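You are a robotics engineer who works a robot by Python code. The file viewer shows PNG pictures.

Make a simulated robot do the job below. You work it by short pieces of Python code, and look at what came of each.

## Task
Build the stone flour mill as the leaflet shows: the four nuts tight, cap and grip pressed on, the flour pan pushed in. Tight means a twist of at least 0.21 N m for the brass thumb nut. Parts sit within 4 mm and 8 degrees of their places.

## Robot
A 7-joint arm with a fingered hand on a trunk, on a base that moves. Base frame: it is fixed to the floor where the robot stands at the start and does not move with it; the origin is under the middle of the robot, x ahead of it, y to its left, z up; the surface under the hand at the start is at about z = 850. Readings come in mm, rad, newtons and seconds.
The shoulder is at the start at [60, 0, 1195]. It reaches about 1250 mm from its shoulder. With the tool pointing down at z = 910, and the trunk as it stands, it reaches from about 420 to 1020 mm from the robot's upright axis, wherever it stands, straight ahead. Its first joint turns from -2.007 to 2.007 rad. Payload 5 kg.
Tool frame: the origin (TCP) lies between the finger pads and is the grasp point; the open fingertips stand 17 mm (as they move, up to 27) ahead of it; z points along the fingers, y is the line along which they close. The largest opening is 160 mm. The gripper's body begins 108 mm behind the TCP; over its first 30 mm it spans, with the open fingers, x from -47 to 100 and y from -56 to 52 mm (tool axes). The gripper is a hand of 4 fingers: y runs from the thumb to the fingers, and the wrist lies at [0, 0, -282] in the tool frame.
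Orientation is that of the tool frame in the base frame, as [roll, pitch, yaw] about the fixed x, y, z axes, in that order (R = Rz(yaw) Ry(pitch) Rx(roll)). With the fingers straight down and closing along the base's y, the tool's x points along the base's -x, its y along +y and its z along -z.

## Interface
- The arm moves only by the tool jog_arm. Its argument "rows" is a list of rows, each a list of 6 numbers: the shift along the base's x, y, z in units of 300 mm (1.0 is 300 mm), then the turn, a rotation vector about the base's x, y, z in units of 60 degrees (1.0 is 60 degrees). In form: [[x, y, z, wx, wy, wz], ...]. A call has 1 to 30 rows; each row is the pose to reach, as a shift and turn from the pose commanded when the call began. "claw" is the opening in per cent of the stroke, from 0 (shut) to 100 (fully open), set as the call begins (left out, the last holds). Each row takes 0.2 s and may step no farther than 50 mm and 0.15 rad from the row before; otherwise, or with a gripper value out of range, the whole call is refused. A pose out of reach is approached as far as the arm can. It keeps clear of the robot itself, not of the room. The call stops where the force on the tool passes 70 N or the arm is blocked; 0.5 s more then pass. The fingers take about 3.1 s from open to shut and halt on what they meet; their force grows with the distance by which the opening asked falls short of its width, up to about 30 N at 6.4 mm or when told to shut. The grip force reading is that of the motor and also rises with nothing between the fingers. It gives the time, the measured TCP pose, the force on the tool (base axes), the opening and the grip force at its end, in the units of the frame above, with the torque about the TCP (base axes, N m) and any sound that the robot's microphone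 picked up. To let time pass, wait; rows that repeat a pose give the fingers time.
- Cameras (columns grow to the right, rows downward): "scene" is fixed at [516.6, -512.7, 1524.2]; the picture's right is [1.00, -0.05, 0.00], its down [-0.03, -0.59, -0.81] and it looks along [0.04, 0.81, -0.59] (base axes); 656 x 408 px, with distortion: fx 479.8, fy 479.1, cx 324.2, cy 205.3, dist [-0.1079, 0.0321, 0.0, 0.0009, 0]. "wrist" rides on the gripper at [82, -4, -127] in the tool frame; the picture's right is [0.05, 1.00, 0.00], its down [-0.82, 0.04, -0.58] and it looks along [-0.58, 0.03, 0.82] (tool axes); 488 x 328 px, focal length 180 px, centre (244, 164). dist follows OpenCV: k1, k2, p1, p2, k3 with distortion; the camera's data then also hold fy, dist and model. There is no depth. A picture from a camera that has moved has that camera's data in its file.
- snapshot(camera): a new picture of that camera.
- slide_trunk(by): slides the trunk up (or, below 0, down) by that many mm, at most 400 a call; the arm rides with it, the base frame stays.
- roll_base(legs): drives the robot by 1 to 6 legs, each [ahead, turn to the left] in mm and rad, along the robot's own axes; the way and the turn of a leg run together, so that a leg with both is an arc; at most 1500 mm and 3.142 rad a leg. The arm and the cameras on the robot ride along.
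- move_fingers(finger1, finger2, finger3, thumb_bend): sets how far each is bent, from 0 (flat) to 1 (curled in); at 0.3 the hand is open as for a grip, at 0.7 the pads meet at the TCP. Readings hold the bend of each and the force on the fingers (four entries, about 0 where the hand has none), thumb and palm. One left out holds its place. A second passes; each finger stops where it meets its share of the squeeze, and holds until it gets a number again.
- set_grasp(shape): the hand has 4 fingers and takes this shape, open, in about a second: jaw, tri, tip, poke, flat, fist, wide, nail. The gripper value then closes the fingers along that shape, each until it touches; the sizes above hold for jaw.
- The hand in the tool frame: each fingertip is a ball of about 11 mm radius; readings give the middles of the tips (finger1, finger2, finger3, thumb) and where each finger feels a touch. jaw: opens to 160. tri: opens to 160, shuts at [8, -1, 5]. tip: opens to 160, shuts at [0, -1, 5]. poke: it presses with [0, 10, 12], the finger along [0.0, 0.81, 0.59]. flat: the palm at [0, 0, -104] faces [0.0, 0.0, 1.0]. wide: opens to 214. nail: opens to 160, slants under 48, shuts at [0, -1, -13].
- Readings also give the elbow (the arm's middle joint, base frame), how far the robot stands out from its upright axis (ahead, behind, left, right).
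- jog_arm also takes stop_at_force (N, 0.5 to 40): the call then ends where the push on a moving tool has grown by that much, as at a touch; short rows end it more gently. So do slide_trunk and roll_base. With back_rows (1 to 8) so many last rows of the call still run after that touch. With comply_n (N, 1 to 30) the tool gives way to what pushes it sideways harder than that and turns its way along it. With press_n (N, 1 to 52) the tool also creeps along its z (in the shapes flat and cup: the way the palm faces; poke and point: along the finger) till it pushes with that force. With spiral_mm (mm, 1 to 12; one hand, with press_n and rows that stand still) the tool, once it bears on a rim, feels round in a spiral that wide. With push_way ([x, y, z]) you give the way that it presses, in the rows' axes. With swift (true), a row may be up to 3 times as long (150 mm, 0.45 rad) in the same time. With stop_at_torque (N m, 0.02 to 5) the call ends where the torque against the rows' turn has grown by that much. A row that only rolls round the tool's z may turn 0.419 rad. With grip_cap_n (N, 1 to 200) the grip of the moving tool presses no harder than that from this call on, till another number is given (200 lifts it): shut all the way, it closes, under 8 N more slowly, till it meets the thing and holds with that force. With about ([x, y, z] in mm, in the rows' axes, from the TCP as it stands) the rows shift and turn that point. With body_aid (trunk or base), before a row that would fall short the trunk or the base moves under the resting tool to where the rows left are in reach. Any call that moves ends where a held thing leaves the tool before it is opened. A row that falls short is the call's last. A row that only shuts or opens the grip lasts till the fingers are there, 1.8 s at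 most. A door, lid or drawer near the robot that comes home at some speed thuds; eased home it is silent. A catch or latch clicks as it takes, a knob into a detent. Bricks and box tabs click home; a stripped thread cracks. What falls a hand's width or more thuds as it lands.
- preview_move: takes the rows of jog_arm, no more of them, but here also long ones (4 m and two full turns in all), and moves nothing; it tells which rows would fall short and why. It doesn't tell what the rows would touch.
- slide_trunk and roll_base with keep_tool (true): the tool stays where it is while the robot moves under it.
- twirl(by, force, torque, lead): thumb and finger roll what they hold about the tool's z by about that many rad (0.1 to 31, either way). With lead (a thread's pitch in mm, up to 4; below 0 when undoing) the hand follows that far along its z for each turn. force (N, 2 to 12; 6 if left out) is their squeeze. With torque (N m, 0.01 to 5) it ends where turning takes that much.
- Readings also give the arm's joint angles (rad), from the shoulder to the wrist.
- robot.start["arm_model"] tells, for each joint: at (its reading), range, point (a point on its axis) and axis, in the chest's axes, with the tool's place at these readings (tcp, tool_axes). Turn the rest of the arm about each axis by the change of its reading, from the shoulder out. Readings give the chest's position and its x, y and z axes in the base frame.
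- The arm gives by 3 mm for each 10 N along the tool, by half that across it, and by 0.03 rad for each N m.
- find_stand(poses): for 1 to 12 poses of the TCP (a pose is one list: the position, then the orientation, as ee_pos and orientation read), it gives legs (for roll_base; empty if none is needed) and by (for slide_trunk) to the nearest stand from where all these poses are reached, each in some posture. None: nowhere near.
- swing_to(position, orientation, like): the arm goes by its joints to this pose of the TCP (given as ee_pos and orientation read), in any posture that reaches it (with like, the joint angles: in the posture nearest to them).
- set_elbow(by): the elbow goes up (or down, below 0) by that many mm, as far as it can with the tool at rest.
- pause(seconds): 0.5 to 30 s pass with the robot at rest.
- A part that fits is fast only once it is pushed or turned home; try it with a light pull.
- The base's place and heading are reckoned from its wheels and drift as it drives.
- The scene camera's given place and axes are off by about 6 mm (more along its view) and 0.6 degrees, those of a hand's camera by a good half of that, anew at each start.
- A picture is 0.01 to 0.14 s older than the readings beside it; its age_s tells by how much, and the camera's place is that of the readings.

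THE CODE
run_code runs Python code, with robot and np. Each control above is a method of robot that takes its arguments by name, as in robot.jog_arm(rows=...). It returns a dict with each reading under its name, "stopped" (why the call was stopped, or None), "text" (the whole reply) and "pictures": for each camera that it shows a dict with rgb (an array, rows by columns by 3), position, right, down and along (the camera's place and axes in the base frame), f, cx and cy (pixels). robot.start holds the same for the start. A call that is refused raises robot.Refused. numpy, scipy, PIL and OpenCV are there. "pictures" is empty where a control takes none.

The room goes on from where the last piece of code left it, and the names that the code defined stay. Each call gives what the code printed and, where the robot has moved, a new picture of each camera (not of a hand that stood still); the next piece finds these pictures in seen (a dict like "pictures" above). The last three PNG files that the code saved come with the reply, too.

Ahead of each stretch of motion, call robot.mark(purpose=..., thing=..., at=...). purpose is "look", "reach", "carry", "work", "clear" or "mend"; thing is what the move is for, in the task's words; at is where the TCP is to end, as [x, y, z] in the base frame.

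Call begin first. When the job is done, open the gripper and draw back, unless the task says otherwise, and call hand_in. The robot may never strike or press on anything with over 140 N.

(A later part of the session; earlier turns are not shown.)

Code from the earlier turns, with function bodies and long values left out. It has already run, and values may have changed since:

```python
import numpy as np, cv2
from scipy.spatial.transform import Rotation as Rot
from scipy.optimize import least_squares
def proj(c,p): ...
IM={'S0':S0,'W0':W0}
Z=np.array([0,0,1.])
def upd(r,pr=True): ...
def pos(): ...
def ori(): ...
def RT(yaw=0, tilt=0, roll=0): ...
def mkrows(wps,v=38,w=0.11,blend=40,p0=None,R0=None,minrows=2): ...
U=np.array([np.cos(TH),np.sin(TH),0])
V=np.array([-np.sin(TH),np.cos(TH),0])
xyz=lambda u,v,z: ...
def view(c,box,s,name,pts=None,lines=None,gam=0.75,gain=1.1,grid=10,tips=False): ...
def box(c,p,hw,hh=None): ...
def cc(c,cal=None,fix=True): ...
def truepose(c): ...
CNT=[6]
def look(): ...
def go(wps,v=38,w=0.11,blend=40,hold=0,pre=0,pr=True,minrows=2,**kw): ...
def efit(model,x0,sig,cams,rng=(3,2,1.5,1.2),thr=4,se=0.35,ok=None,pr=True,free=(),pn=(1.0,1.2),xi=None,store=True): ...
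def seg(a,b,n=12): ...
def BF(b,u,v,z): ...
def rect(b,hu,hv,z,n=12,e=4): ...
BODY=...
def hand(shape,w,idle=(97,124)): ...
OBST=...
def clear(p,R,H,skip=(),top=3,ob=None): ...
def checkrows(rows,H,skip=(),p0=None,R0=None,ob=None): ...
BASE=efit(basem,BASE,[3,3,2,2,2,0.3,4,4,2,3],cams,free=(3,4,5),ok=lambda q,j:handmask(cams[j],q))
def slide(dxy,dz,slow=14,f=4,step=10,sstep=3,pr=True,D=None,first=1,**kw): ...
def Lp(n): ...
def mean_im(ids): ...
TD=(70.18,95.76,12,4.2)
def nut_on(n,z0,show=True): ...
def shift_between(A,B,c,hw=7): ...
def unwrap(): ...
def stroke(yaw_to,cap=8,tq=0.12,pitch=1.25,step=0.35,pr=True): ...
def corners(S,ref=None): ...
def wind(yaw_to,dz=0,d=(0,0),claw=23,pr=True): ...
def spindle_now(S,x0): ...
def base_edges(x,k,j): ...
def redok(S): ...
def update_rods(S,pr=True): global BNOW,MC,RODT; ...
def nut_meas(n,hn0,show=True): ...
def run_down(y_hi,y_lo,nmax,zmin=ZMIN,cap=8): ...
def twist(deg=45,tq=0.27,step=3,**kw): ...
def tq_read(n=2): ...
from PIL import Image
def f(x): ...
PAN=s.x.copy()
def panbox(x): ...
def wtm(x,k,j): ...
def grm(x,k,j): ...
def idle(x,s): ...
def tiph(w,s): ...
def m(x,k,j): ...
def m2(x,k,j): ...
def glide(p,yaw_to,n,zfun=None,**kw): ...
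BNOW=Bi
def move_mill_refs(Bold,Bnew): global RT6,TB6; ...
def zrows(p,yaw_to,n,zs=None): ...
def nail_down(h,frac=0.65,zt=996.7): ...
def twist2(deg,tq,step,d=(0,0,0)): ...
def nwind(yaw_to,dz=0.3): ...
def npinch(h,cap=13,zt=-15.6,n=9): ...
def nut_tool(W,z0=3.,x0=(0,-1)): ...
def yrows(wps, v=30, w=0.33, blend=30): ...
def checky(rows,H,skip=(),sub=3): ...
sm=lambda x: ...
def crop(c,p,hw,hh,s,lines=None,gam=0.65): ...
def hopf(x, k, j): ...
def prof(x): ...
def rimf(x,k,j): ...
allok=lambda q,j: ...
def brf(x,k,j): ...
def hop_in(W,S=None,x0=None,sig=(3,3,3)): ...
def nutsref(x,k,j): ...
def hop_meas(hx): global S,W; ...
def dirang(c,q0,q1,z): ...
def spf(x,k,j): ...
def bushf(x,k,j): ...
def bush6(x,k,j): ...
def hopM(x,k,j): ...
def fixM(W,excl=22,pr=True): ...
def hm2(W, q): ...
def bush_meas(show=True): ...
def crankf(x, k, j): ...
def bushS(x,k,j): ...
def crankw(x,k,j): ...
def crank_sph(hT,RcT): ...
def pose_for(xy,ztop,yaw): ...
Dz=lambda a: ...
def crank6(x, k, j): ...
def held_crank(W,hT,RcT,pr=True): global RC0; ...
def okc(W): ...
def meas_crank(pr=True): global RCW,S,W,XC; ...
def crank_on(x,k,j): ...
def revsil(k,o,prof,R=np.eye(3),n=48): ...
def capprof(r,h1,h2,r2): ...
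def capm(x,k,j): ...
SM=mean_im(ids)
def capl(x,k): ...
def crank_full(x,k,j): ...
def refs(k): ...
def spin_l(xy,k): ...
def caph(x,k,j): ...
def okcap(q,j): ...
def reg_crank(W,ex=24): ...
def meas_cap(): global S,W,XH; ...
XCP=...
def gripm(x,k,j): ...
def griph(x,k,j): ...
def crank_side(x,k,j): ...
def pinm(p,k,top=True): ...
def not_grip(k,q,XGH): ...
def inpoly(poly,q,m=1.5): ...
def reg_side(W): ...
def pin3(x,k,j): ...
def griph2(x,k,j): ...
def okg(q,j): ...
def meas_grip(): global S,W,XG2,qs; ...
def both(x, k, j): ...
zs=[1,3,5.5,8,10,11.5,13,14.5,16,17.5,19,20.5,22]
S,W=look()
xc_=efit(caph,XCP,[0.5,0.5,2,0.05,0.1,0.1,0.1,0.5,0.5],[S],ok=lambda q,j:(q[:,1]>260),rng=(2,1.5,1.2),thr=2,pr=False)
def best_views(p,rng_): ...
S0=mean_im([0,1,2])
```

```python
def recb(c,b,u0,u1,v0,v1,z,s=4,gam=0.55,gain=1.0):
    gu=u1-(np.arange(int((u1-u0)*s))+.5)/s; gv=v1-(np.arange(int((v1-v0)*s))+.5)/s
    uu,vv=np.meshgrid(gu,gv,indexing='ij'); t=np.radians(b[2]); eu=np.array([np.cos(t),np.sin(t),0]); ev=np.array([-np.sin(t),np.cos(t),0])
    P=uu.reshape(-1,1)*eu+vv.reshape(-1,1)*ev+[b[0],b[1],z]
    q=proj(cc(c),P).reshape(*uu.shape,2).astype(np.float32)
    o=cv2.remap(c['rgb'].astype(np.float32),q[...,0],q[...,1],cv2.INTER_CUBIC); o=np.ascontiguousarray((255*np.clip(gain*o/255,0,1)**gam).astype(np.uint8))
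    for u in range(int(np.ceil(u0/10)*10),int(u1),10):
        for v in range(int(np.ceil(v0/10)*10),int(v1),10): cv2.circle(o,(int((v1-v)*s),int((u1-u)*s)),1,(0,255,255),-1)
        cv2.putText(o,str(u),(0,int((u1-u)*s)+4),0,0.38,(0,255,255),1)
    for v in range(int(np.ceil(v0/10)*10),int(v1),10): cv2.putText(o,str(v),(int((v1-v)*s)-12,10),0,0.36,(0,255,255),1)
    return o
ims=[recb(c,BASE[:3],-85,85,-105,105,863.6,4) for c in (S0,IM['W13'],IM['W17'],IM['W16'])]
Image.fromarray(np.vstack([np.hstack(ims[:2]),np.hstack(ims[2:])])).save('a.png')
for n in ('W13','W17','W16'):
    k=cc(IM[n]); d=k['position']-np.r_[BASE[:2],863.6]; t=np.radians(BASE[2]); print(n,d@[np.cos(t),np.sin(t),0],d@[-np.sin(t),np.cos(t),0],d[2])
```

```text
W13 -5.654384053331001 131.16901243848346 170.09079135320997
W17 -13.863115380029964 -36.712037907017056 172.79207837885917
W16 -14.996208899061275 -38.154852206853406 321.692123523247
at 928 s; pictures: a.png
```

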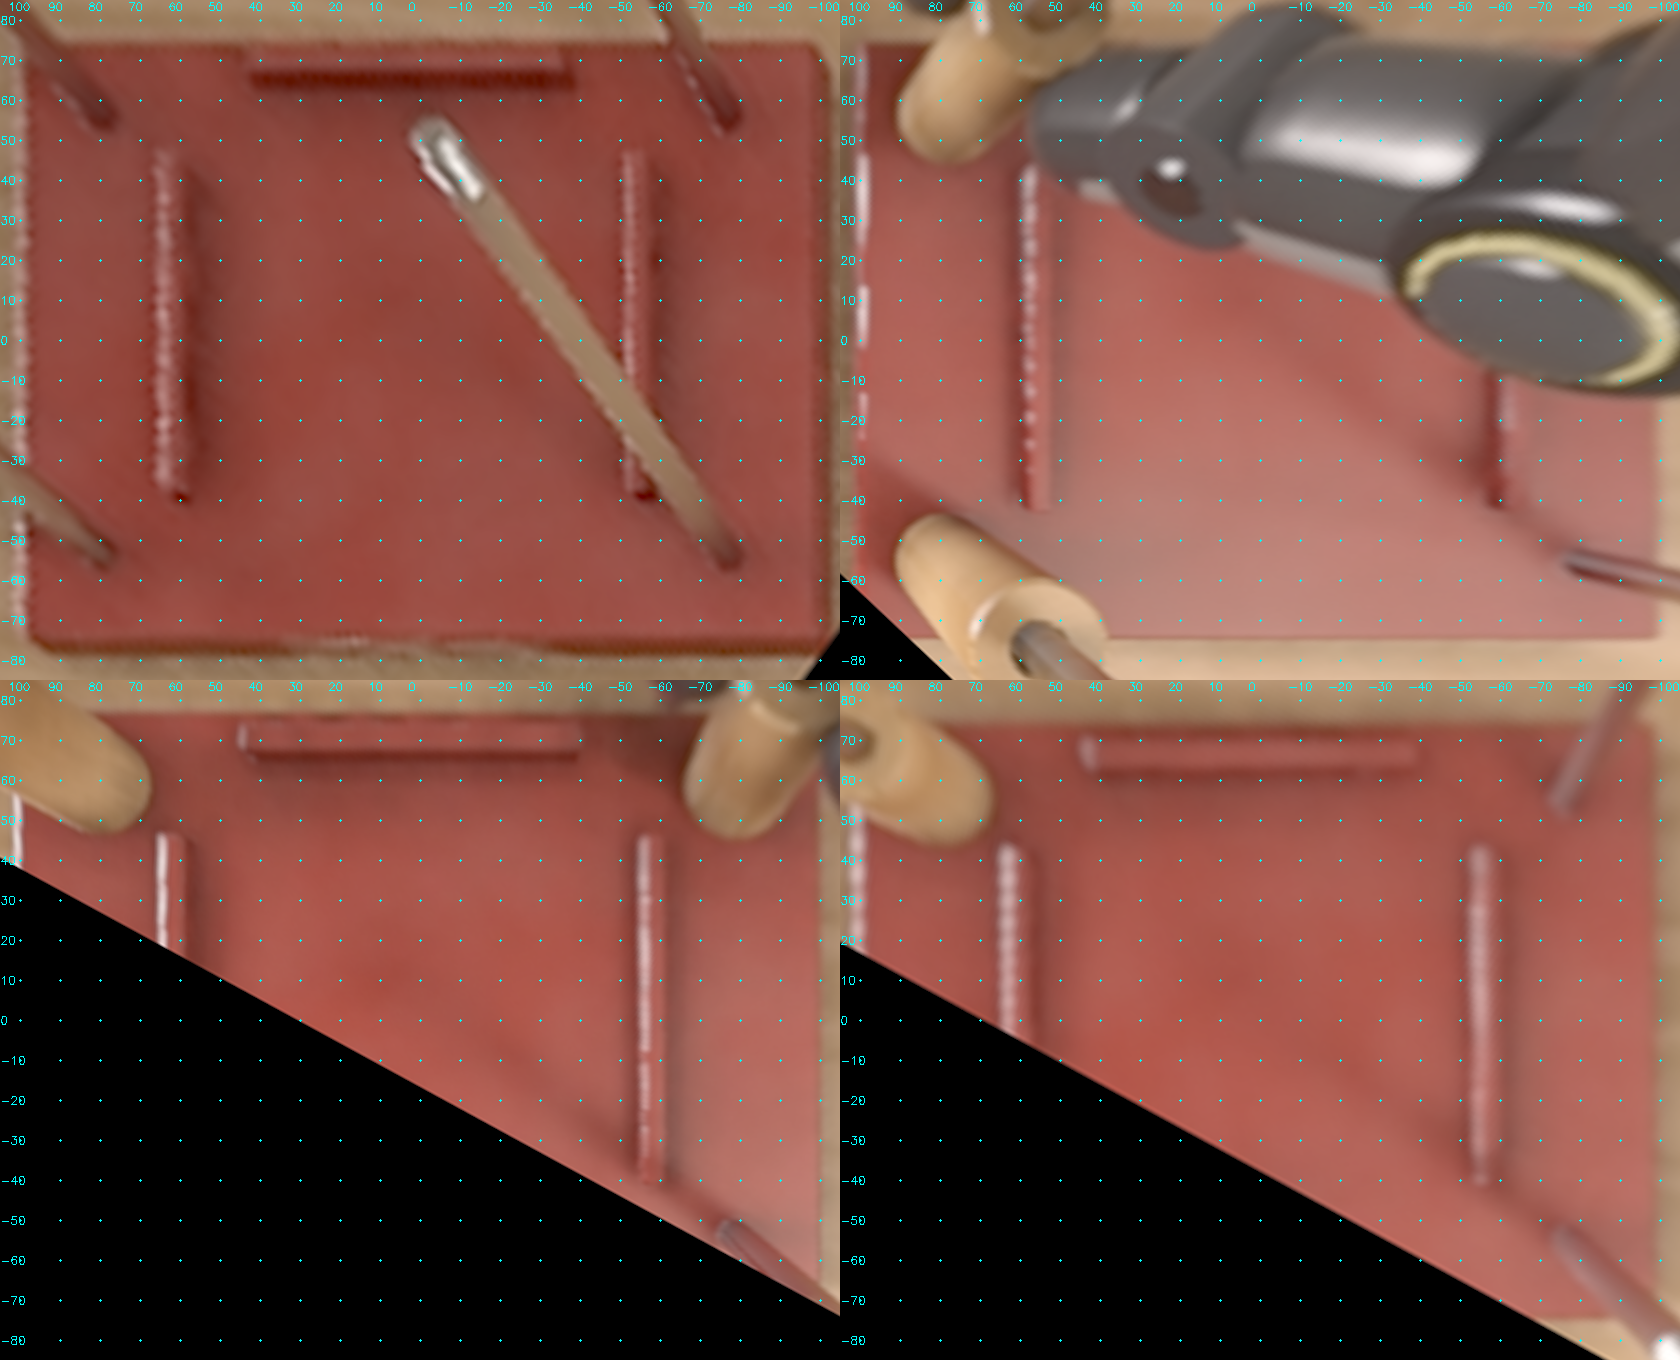

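```python
print({k:(v[0],np.round(np.array(v[1],float),0).tolist() if v[0]!='f' else '') for k,v in OBST.items()})
print(np.array(BODY).min(0),np.array(BODY).max(0))
def pan_grasp(b,z0,off=-48,tilt=10,h=21,roll=-0.8):
    R=RT(b[2],tilt,roll); c=BF(b,off,0,z0+h); return c-R@np.array([0,-1.2,5.3]),R
for tilt in (8,10,14):
    p,R=pan_grasp(PAN,852.6,tilt=tilt); print(tilt,p.round(1),clear(p,R,hand('jaw',122),skip=('pan','knob'),top=4))
    for uc in (-70,-62,-55):
        b=[*BF(BNOW,uc,0,0)[:2],BNOW[2]]; p,R=pan_grasp(b,864.5,tilt=tilt); print('   ',uc,clear(p,R,hand('jaw',116),skip=('pan','knob'),top=4))
```

```text
{'sill': ('b', [0.0, 394.0, 950.0]), 'wall': ('b', [0.0, 410.0, 0.0]), 'win': ('b', [0.0, 490.0, 966.0]), 'table': ('b', [445.0, -900.0, 800.0]), 'tray': ('b', [465.0, -178.0, 800.0]), 'twN': ('b', [468.0, -176.0, 850.0]), 'twF': ('b', [868.0, -177.0, 850.0]), 'twL': ('b', [468.0, 380.0, 850.0]), 'twR': ('b', [468.0, -176.0, 850.0]), 'rNL': ('c', [602.0, 8.0]), 'sNL': ('c', [602.0, 8.0]), 'rFL': ('c', [687.0, 76.0]), 'sFL': ('c', [687.0, 76.0]), 'rFR': ('c', [785.0, -45.0]), 'sFR': ('c', [785.0, -45.0]), 'rNR': ('c', [699.0, -114.0]), 'sNR': ('c', [699.0, -114.0]), 'spindle': ('c', [693.0, -19.0]), 'leaf': ('f', ''), 'cap': ('c', [694.0, -18.0, 0.0]), 'board': ('f', ''), 'deck': ('f', ''), 'casing': ('c', [694.0, -18.0]), 'nNL': ('c', [602.0, 8.0]), 'nFR': ('c', [785.0, -45.0]), 'stand': ('c', [795.0, 292.0]), 'pan': ('f', ''), 'knob': ('f', ''), 'nFL': ('c', [687.0, 76.0]), 'nNR': ('c', [699.0, -114.0]), 'base': ('f', ''), 'hopM': ('f', ''), 'crank': ('f', ''), 'crankwt': ('f', ''), 'grip': ('c', [746.0, -86.0, 0.0])}
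[ -62.  -51. -300.    6.] [ 100.   48. -110.   55.]
8 [936.8 271.8 878.9] [(4.7, 'table', [30, 72, 6]), (8.5, 'leaf', [30, 76, -18]), (43.1, 'twF', [30, 76, -18]), (46.3, 'tray', [30, 72, 6])]
    -70 [(11.5, 'deck', [-30, 74, -18]), (12.5, 'sNL', [-30, 69, 6]), (16.1, 'board', [-44, -51, -110]), (16.3, 'base', [-30, 69, 6])]
    -62 [(3.5, 'deck', [-30, 74, -18]), (4.8, 'sNL', [-30, 69, 6]), (8.8, 'board', [-44, -51, -110]), (13.5, 'base', [-30, 69, 6])]
    -55 [(-3.4, 'deck', [-30, 74, -18]), (-1.7, 'sNL', [-30, 69, 6]), (3.5, 'board', [-44, -51, -110]), (6.6, 'hopM', [-62, 10, -141])]
10 [936.6 271.7 878.8] [(3.7, 'table', [30, 72, 6]), (8.4, 'leaf', [30, 76, -18]), (42.1, 'twF', [30, 76, -18]), (46.3, 'tray', [30, 72, 6])]
    -70 [(12.4, 'deck', [-30, 74, -18]), (12.7, 'sNL', [-30, 69, 6]), (16.9, 'table', [30, 69, 6]), (17.3, 'base', [-30, 69, 6])]
    -62 [(4.4, 'deck', [-30, 74, -18]), (5.0, 'sNL', [-30, 69, 6]), (12.9, 'board', [-44, -51, -110]), (14.6, 'base', [-30, 69, 6])]
    -55 [(-2.5, 'deck', [-30, 74, -18]), (-1.6, 'sNL', [-30, 69, 6]), (7.0, 'board', [-44, -51, -110]), (10.8, 'rNL', [-30, 72, -25])]
14 [936.3 271.6 878.8] [(1.7, 'table', [30, 72, 6]), (8.2, 'leaf', [30, 76, -18]), (40.2, 'twF', [30, 76, -18]), (46.0, 'tray', [30, 73, -2])]
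    -70 [(13.2, 'sNL', [-30, 69, 6]), (14.5, 'deck', [-30, 74, -18]), (14.8, 'table', [30, 69, 6]), (19.4, 'base', [-30, 69, 6])]
    -62 [(5.4, 'sNL', [-30, 69, 6]), (6.5, 'deck', [-30, 74, -18]), (13.5, 'table', [30, 69, 6]), (16.6, 'base', [-30, 69, 6])]
    -55 [(-1.2, 'sNL', [-30, 69, 6]), (-0.5, 'deck', [-30, 74, -18]), (12.7, 'rNL', [-30, 72, -25]), (13.5, 'table', [30, 69, 6])]
at 928 s; pictures: none, as the robot has not moved
```

```python
Pp,Rpn=pan_grasp(PAN,852.6,tilt=10)
robot.mark(purpose='clear',thing='cap',at=(pos()+[8,8,36]).tolist())
r=upd(robot.jog_arm(rows=[[x/300,y/300,z/300,0,0,0] for x,y,z in ((0,0,6),(1,1,20),(5,5,33),(8,8,38))]))
robot.mark(purpose='reach',thing='flour pan',at=Pp.tolist())
r=upd(robot.set_grasp(shape='jaw'))
hov=Pp+[0,0,46]
wps=[(np.array([850,130,1100]),RT(0,5,-0.8)),(hov+[2,-8,45],Rpn),(hov+[0,-1.5,0],Rpn)]
rows=mkrows(wps,v=33,blend=[90,30]); print(len(rows),checkrows(rows[:8],hand('jaw',160)),checkrows(rows,hand('jaw',124)))
print(robot.preview_move(rows=rows)['text'][:300])
```

```text
t=929.2 pos [ 701.2   -9.  1125.1] ypr [-51.89, 0.06, 1.01] F [0.0, -0.4, -0.8] T [-0.01, -0.02, 0.01] w 6.8 gf 0.1 ff [0.1, 0.1, 0.1, 0.0, 0.1, 0.0] | stop: None
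t=930.1 pos [ 701.4   -9.2 1124.9] ypr [-51.89, 0.06, 1.01] F [0.0, -0.3, 0.5] T [-0.01, 0.02, 0.02] w 159.5 gf 0.0 ff [0.1, 0.0, 0.0, 0.0, 0.0, 0.0] | stop: None
18 [(26.8, 3, 'cap', [0, -93, 4]), (28.9, 4, 'cap', [0, -93, 4]), (34.8, 2, 'cap', [0, -93, 4])] [(11.2, 17, 'leaf', [30, 77, -18]), (13.5, 16, 'leaf', [0, 77, -18]), (17.9, 15, 'leaf', [0, 77, -18])]
every row is in reach
fingertips at the last pose, as now bent (base frame): [[876.0, 343.0, 914.0], [906.0, 350.0, 917.0], [932.0, 365.0, 921.0], [975.0, 188.0, 916.0]]
at 930 s; pictures: scene, wrist
```

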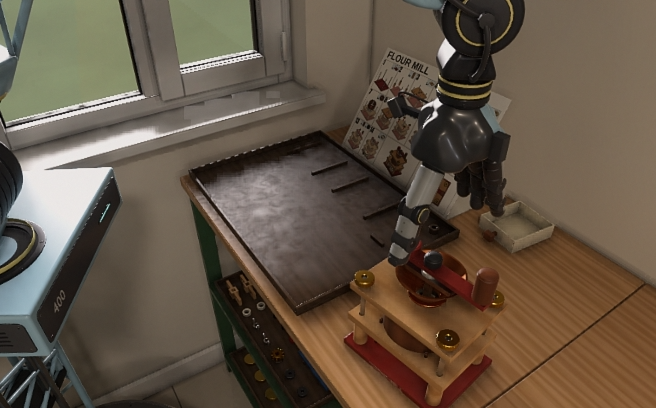

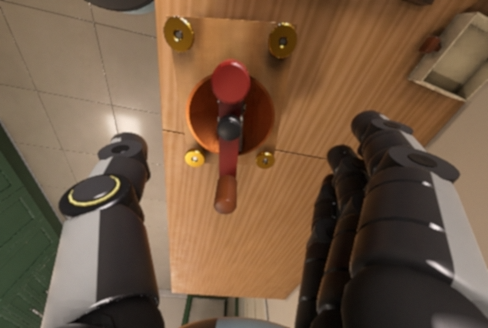

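```python
LE=np.array([xyz([897+0.565*(z-869.5),-125,z]) if False else (897+0.565*(z-869.5))*U-125*V+Z*z for z in (856,900,950,1000,1030)])
Sx=IM['S%d'%(CNT[0]-12)]
ws=[i for i in range(228,CNT[0]) if abs(IM['W%d'%i]['tcp'][2]-1124.5)<1][0]
a=view(SM,(420,80,570,270),5,None,lines=[LE]+panbox(PAN)); Wx=IM['W%d'%ws]; b=view(Wx,(0,80,150,270),5,None,lines=[LE]+panbox(PAN))
Image.fromarray(np.hstack([a,b])).save('a.png')
```

```text
at 930 s; pictures: a.png
```

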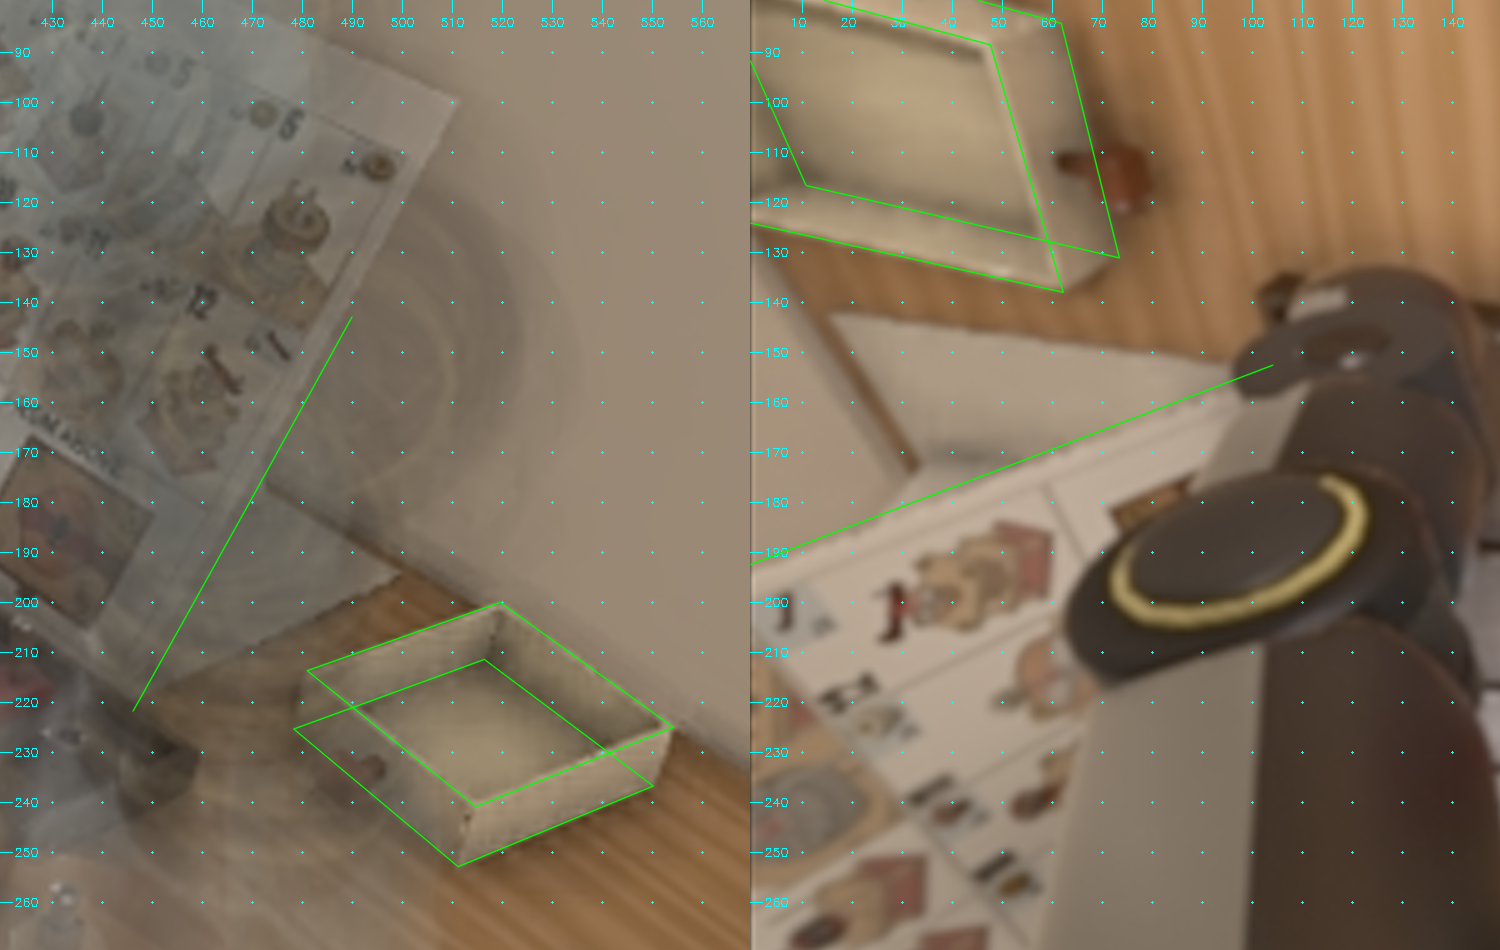

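```python
wps=[(np.array([850,125,1100]),RT(0,5,-0.8)),(hov+[4,-14,45],Rpn),(hov+[0.5,-3,0],Rpn)]
r=go(wps,v=33,blend=[90,30],claw=76); unwrap()
S,W=look(); print(W['tips'])
view(W,(100,20,390,230),4,'a.png',gam=0.6,lines=panbox(PAN),tips=True)
view(S,(430,150,570,270),7,'b.png',gam=0.6,lines=panbox(PAN))
```

```text
t=934.2 pos [938.  270.3 922. ] ypr [22.84, -9.91, 0.84] F [-0.1, -0.2, -0.2] T [0.01, 0.01, 0.02] w 121.3 gf 0.0 ff [0.0, 0.0, 0.0, 0.1, 0.1, 0.0] | stop: None
[[ 29.8  71.1   7. ]
 [ -0.4  72.6   5.5]
 [-30.1  71.4   7. ]
 [  0.  -73.2   4.7]]
at 934 s; pictures: scene, wrist, a.png, b.png
```

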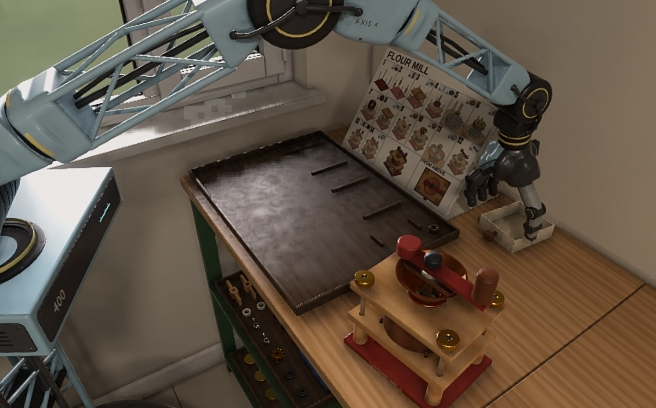

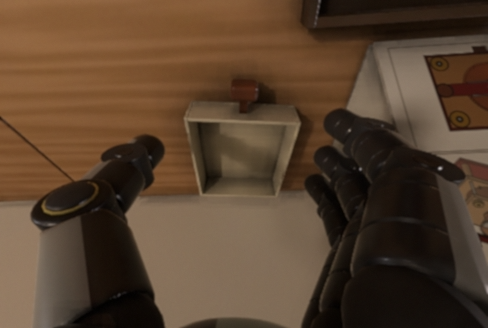

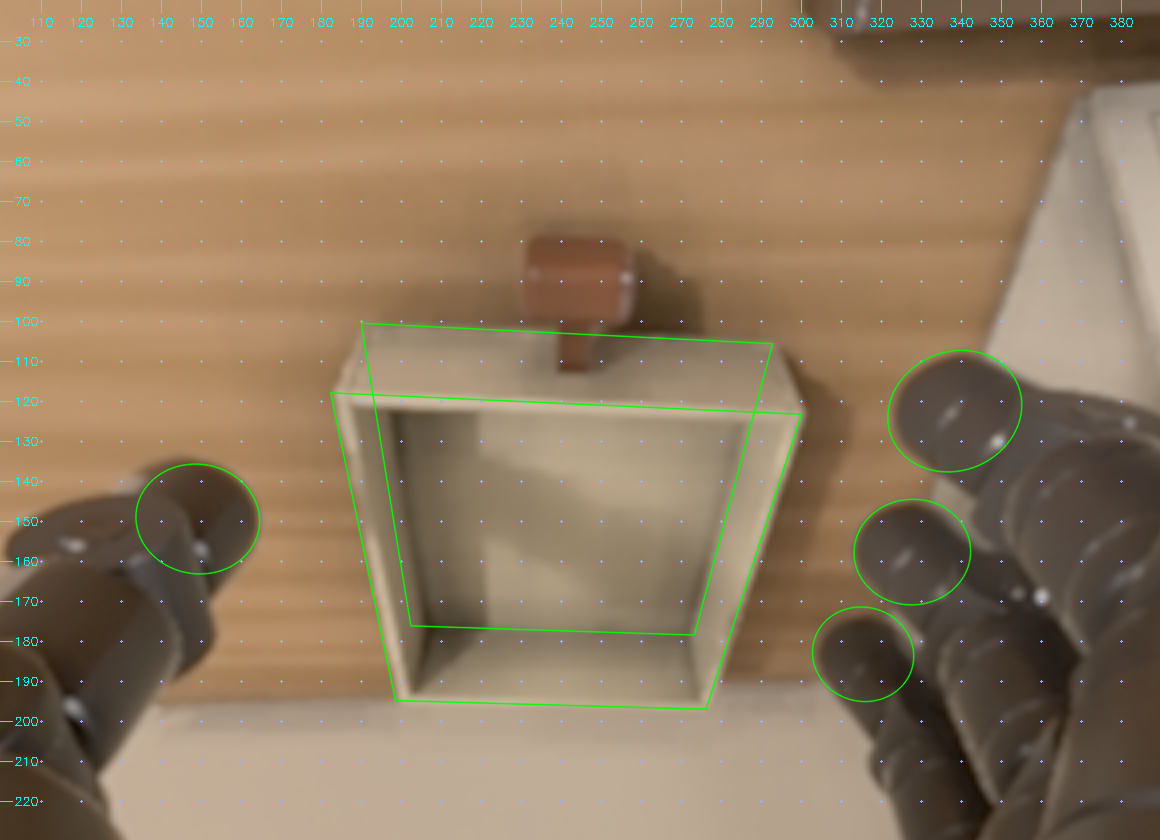

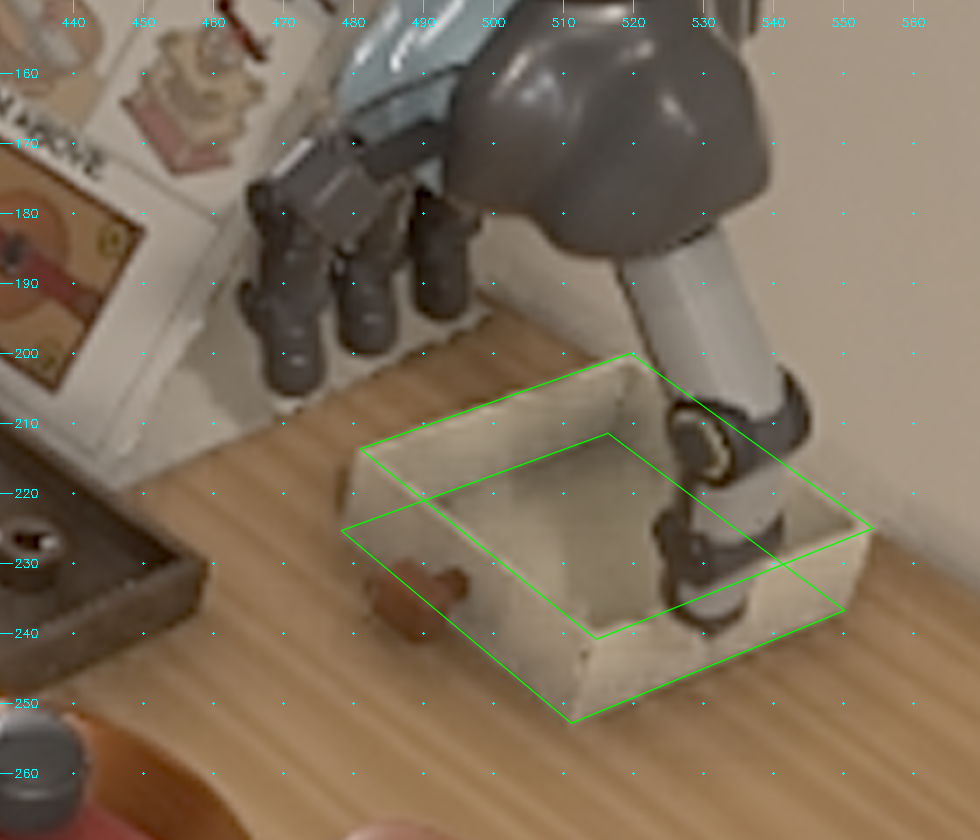

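```python
def pan6(x,k,j,dims=None):
    # x[:3] bottom centre, x[3:6] yaw,pitch,roll deg ; dims hl,hw,h
    hl,hw,h=dims if dims is not None else PD
    R=Rot.from_euler('ZYX',x[3:6],degrees=True).as_matrix(); o=np.array(x[:3]); P=lambda u,v,z:o+R@np.array([u,v,z],float)
    L=[seg(P(-hl+5,s*hw,h),P(hl-4,s*hw,h),20) for s in (1,-1)]+[seg(P(hl,-hw+4,h),P(hl,hw-4,h),16)]
    L+=[seg(P(-hl+3,-hw+6,h),P(-hl+3,hw-6,h),20)]
    L+=[seg(P(-hl,s*18,0),P(-hl,s*(hw-3),0),10) for s in (1,-1)]
    L+=[seg(P(-hl,s*hw,3),P(-hl,s*hw,h-3),8) for s in (1,-1)] if j==0 else [seg(P(-hl+4,-hw,0),P(hl-4,-hw,0),20),seg(P(hl,-hw,3),P(hl,-hw,h-3),6)]
    return L
Sq=IM['S%d'%(ws)]
XP=efit(lambda x,k,j:pan6(np.r_[x[:4],0,0],k,j,x[4:7]),[982.1,289.7,852.4,22.9,58.8,52.8,33.1],[2,2,0.7,2,1,1,1.5],[W,Sq],ok=allok,rng=(2,1.5,1.2),thr=2,free=(0,),pn=(1.2,0.5))
PD=XP[4:7].copy(); XP6=np.r_[XP[:4],0,0]
view(W,(170,65,315,205),8,'a.png',gam=0.7,lines=pan6(XP6,cc(W),0))
b=[XP[0],XP[1],XP[3]]
def kb(u0,u1,hv,z0,z1): return [np.array([BF(b,u,v,z) for u,v in ((u0,hv),(u1,hv),(u1,-hv),(u0,-hv),(u0,hv))]) for z in (z0,z1)]
L=kb(-84,-71,11.5,861,877)
Image.fromarray(np.hstack([view(W,(220,70,270,120),12,None,lines=L),view(Sq,(475,222,505,252),20,None,lines=L)])).save('b.png')
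```

```text
fit [980.17 289.78 852.21  23.29  57.33  52.8   33.11] sd [0.47 0.67 0.53 0.13 0.26 0.2  0.3 ] n 216 mad 0.15 [[0.14, -0.13, -0.21]]
at 934 s; pictures: a.png, b.png
```

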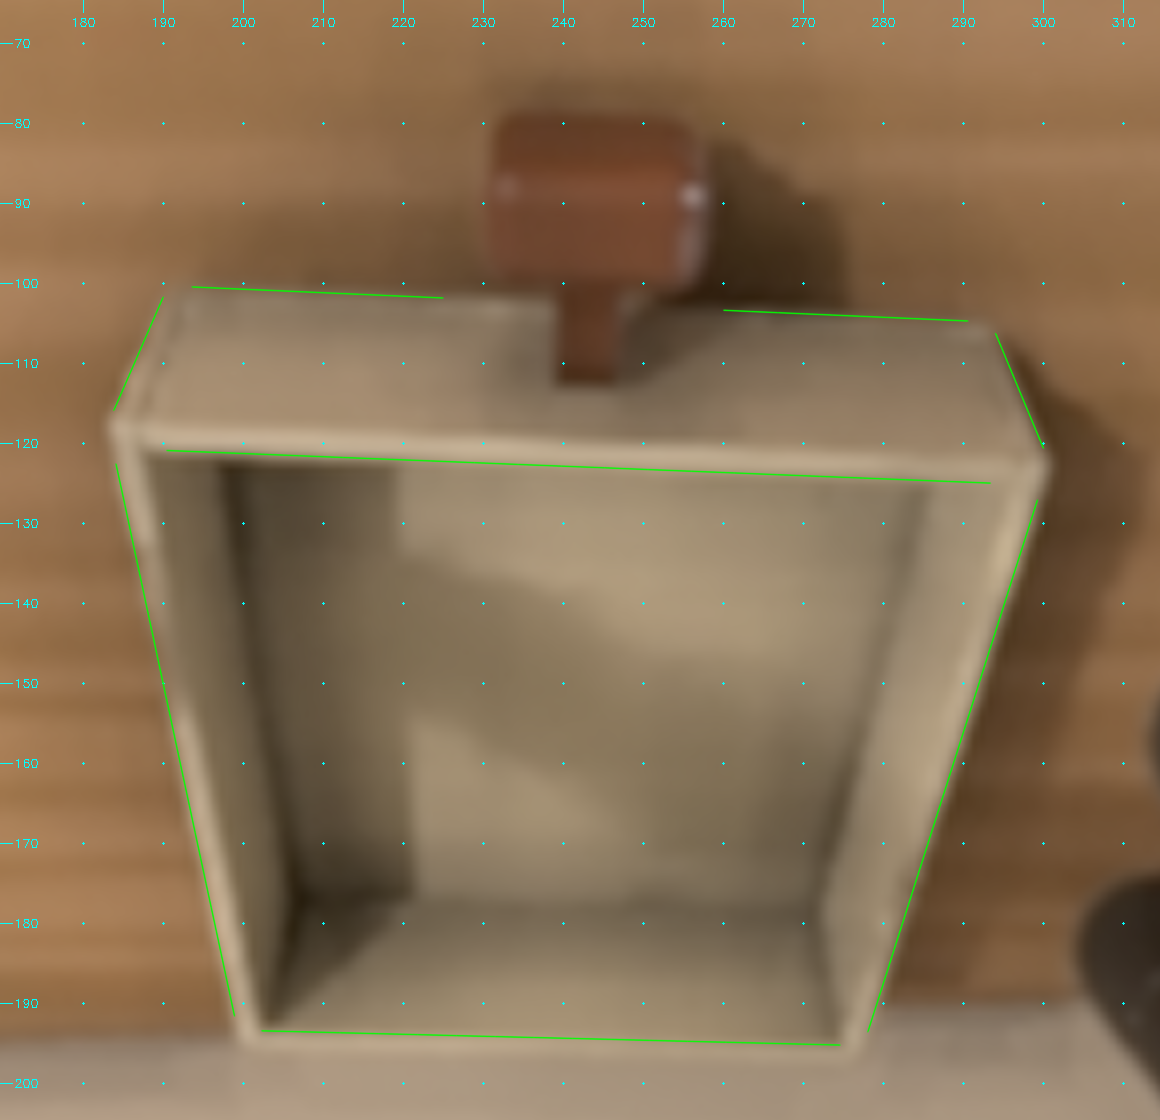

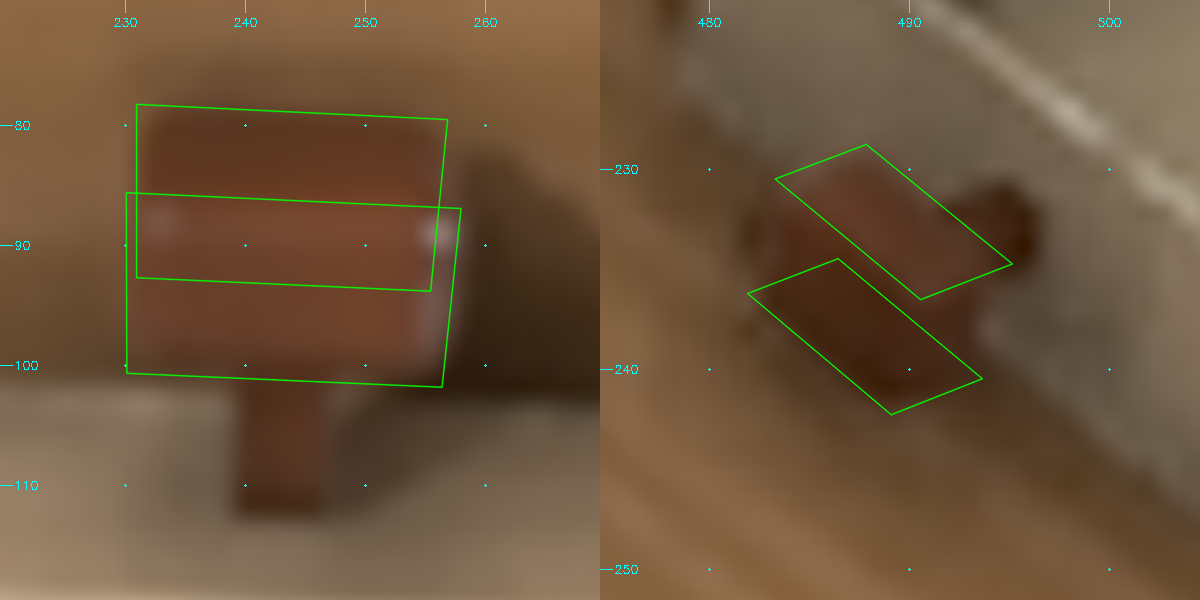

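```python
def pan6(x,k,j,dims=None):
    hl,hw,h=dims if dims is not None else PD
    R=Rot.from_euler('ZYX',x[3:6],degrees=True).as_matrix(); o=np.array(x[:3]); P=lambda u,v,z:o+R@np.array([u,v,z],float)
    L=[seg(P(-5,s*hw,h),P(hl-4,s*hw,h),16) for s in (1,-1)]+[seg(P(hl-3,-hw+6,h),P(hl-3,hw-6,h),16)]
    L+=[seg(P(-hl+3,-hw+6,h),P(-hl+3,hw-6,h),20)]
    L+=[seg(P(-hl,s*18,0),P(-hl,s*(hw-3),0),10) for s in (1,-1)]
    L+=[seg(P(-hl,s*hw,3),P(-hl,s*hw,h-3),8) for s in (1,-1)] if j==0 else [seg(P(-hl+4,-hw,0),P(hl-4,-hw,0),20),seg(P(hl,-hw,3),P(hl,-hw,h-3),6)]
    return L
PD=np.array([58.85,52.8,33.1]); XP6=np.r_[BF(b,1.5,0,XP[2]),XP[3],0,0]
XP6=efit(pan6,XP6,[2,2,0.5,2,0.2,0.2],[W],ok=allok,rng=(1.5,1.2),thr=2)
Pp,Rpn=pan_grasp([XP6[0],XP6[1],XP6[3]],XP6[2],tilt=10); tp,tR=truepose(W); d=Pp-tp; print(Pp,d)
r=slide(d[:2]*np.array([0.7,0.6]),-d[2]-0.5,slow=14,f=3,step=8,sstep=4,first=2,D=Rpn@ori().T)
S,W=look()
def held_pan(W,x0,sig=(3,3,3,3,3,3),pr=True):
    return efit(pan6,x0,sig,[W],ok=lambda q,j:(q[:,1]>2)&(q[:,0]>150)&(q[:,0]<335),rng=(3,2,1.5,1.2),thr=2,pr=pr)
xp=held_pan(W,XP6,(3,3,2,2,0.5,0.5))
Rn=Rot.from_euler('ZYX',xp[3:6],degrees=True).as_matrix()
print('tips in pan frame',[(Rn.T@(pos()+ori()@t-xp[:3])).round(1).tolist() for t in W['tips']])
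view(W,(110,60,380,240),4,'a.png',gam=0.6,lines=pan6(xp,cc(W),0),tips=True)
```

```text
fit [981.62 290.32 852.2   23.31  -0.04  -0.04] sd [0.18 0.13 0.22 0.15 0.13 0.17] n 104 mad 0.12 []
[936.25 271.99 878.43] [ -1.9    1.82 -43.36]
t=936.6 pos [939.7 271.1 879.4] ypr [23.35, -9.85, 0.89] F [0.0, 0.3, 0.1] T [0.0, 0.0, -0.05] w 121.3 gf 0.0 ff [0.0, 0.0, 0.0, 0.0, 0.0, 0.0] | stop: None
fit [983.97 292.28 851.04  25.58  -0.64  -0.04] sd [0.22 0.17 0.22 0.2  0.18 0.27] n 76 mad 0.29 []
tips in pan frame [[-74.4, 72.2, 18.3], [-44.8, 72.6, 24.7], [-15.4, 70.2, 27.9], [-50.7, -73.1, 23.1]]
at 937 s; pictures: scene, wrist, a.png
```

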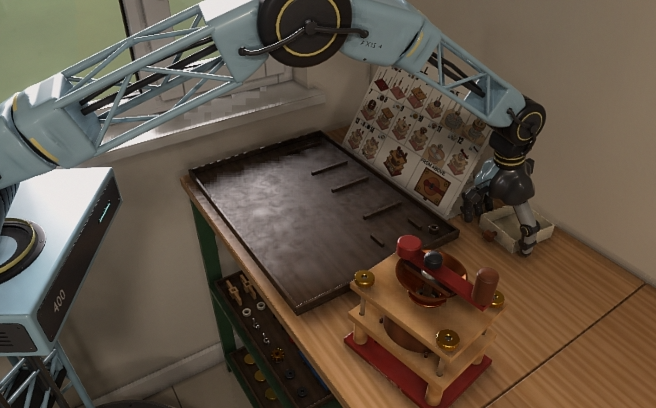

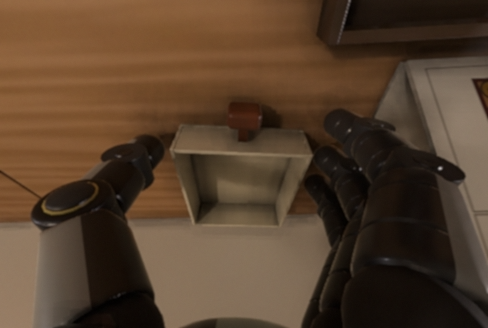

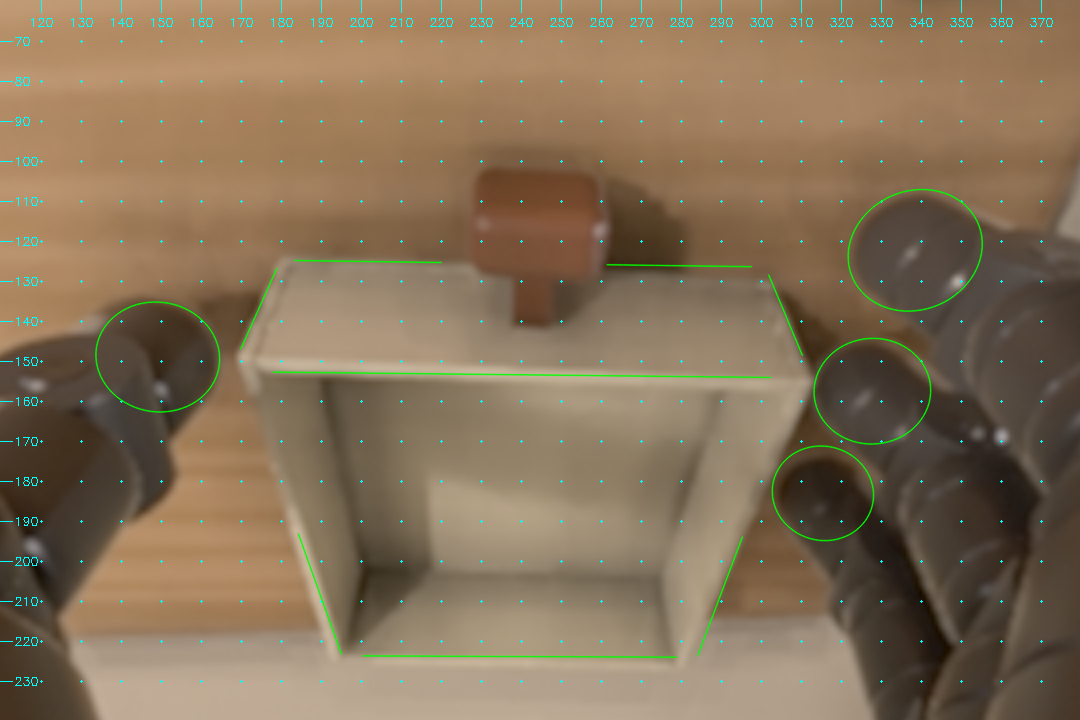

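```python
def pnp_pan(W,pts,x0):
    hl,hw,h=PD; M=np.array([[-hl,-hw,h],[-hl,hw,h],[hl,-hw,h],[hl,hw,h],[-hl,-hw,0],[-hl,hw,0]]); k=cc(W)
    f=lambda x:(proj(k,x[:3]+M@Rot.from_euler('ZYX',x[3:6],degrees=True).as_matrix().T)-np.array(pts)).ravel()
    s=least_squares(f,x0); print('pnp',s.x.round(2),abs(s.fun).max().round(2)); return s.x
def pan7(x,k,j):
    hl,hw,h=PD; R=Rot.from_euler('ZYX',x[3:6],degrees=True).as_matrix(); o=np.array(x[:3]); P=lambda u,v,z:o+R@np.array([u,v,z],float)
    L=[seg(P(-10,s*hw,h),P(hl-4,s*hw,h),16) for s in (1,-1)]+[seg(P(hl-3,-hw+6,h),P(hl-3,hw-6,h),16)]
    L+=[seg(P(-hl+3,-hw+8,h),P(-hl+3,hw-8,h),20)]+[seg(P(-hl,s*18,0),P(-hl,s*(hw-3),0),10) for s in (1,-1)]+[seg(P(-hl,s*hw,3),P(-hl,s*hw,h-3),8) for s in (1,-1)]
    return L
def held_pan(W,x0,sig=(3,3,3,3,3,3),pr=True,rng=(1.2,1.0,1.0)):
    return efit(pan7,x0,sig,[W],ok=lambda q,j:(q[:,1]>2)&(q[:,0]>150)&(q[:,0]<335),rng=rng,thr=2,pr=pr)
xp=pnp_pan(W,[(169.5,148.3),(313,154),(193.3,224.8),(281.5,227),(179,124.5),(302.5,128.5)],XP6)
xp=held_pan(W,xp)
Rn=Rot.from_euler('ZYX',xp[3:6],degrees=True).as_matrix()
print('tips in pan frame',[(Rn.T@(pos()+ori()@t-xp[:3])).round(1).tolist() for t in W['tips']])
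view(W,(150,95,335,240),6,'a.png',gam=0.7,lines=pan7(xp,cc(W),0))
```

```text
pnp [983.83 291.71 852.69  23.94  -0.56   0.09] 1.12
fit [984.14 291.15 852.3   23.32  -0.02  -0.17] sd [0.18 0.12 0.15 0.15 0.12 0.22] n 104 mad 0.08 []
tips in pan frame [[-77.1, 70.3, 16.4], [-47.6, 71.8, 23.1], [-18.1, 70.6, 26.7], [-47.7, -74.0, 21.1]]
at 937 s; pictures: a.png
```

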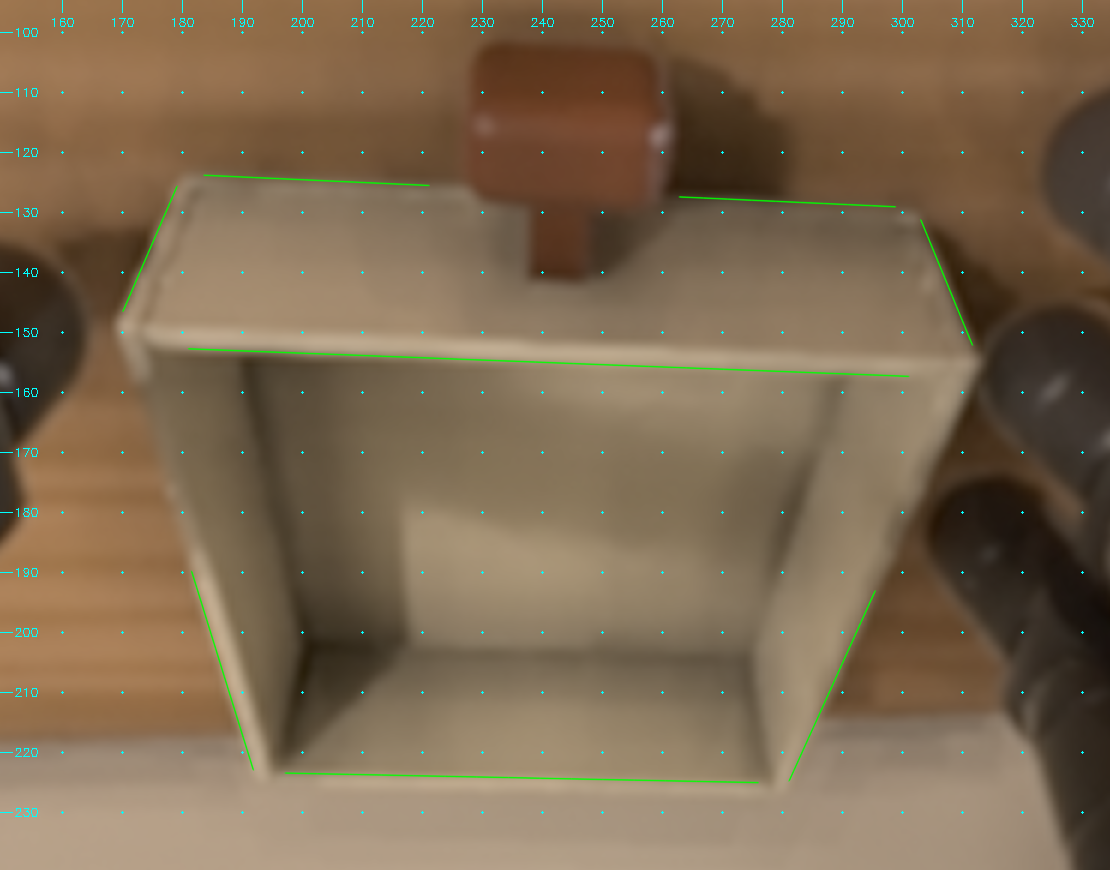

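```python
r=upd(robot.jog_arm(rows=[[0]*6]*5,claw=59,grip_cap_n=26))
print(r['fingertips'])
S,W=look(); x1=held_pan(W,xp,rng=(2,1.5,1.0,1.0))
view(W,(130,80,355,240),5,'a.png',gam=0.7,lines=pan7(x1,cc(W),0),tips=True)
```

```text
t=938.9 pos [939.6 271.2 879. ] ypr [23.53, -9.85, 0.89] F [0.04, 0.26, 0.01] T [0.0, -0.02, 0.02] w 94.8 gf 1.8 ff [0.0, 2.8, 2.0, 0.0, 4.2, 0.0] | stop: None
    {'touch': [None, [0.4, 51.3, 6.5], [-29.8, 51.3, 6.7], [-0.3, -54.3, 2.0]]}
[[29.7, 52.7, 5.4], [-0.3, 60.4, 6.0], [-29.7, 60.3, 6.0], [0.1, -65.9, 2.8]]
fit [985.14 291.19 851.43  23.33  -0.24  -0.28] sd [0.27 0.15 0.23 0.2  0.14 0.26] n 82 mad 0.13 []
at 939 s; pictures: scene, wrist, a.png
```

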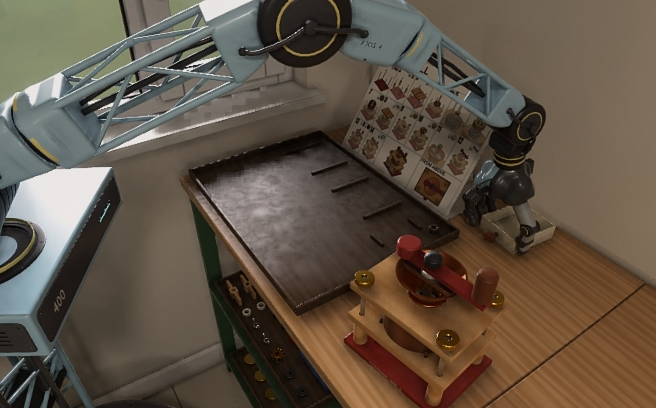

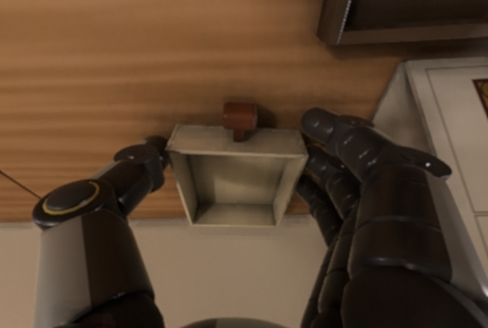

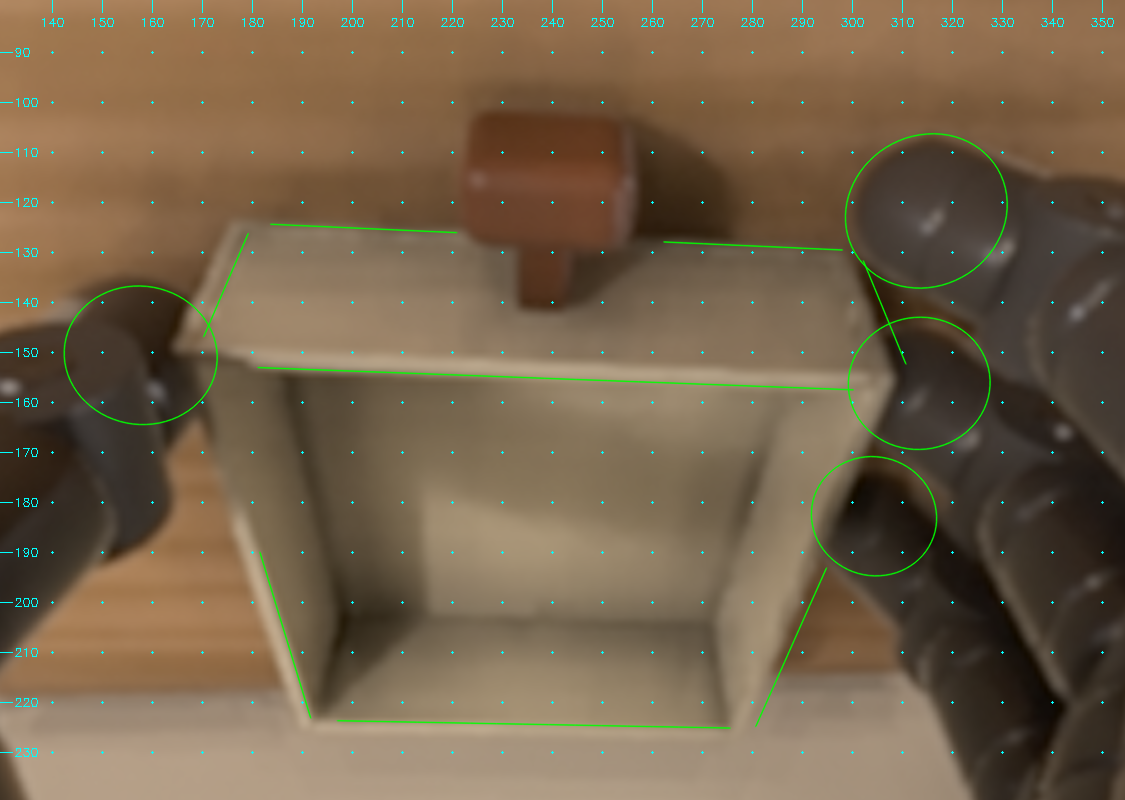

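```python
r=upd(robot.jog_arm(rows=[[0]*6]*5,claw=0,grip_cap_n=24))
print(r['fingertips'])
S,W=look()
view(W,(130,80,355,240),5,'a.png',gam=0.7,tips=True)
```

```text
t=940.2 pos [939.8 270.8 879.2] ypr [23.41, -9.97, 0.89] F [0.42, -0.4, -0.24] T [-0.05, -0.02, -0.01] w 90.0 gf 24.0 ff [0.0, 12.8, 10.9, 0.0, 24.4, 0.0] | stop: None
    {'touch': [None, [-0.2, 53.4, 5.7], [-30.3, 53.3, 5.9], [0.1, -52.7, 4.3]]}
[[30.2, 41.4, 5.7], [-0.2, 60.8, 5.5], [-30.4, 60.8, 5.9], [-0.4, -61.9, 4.0]]
at 940 s; pictures: scene, wrist, a.png
```

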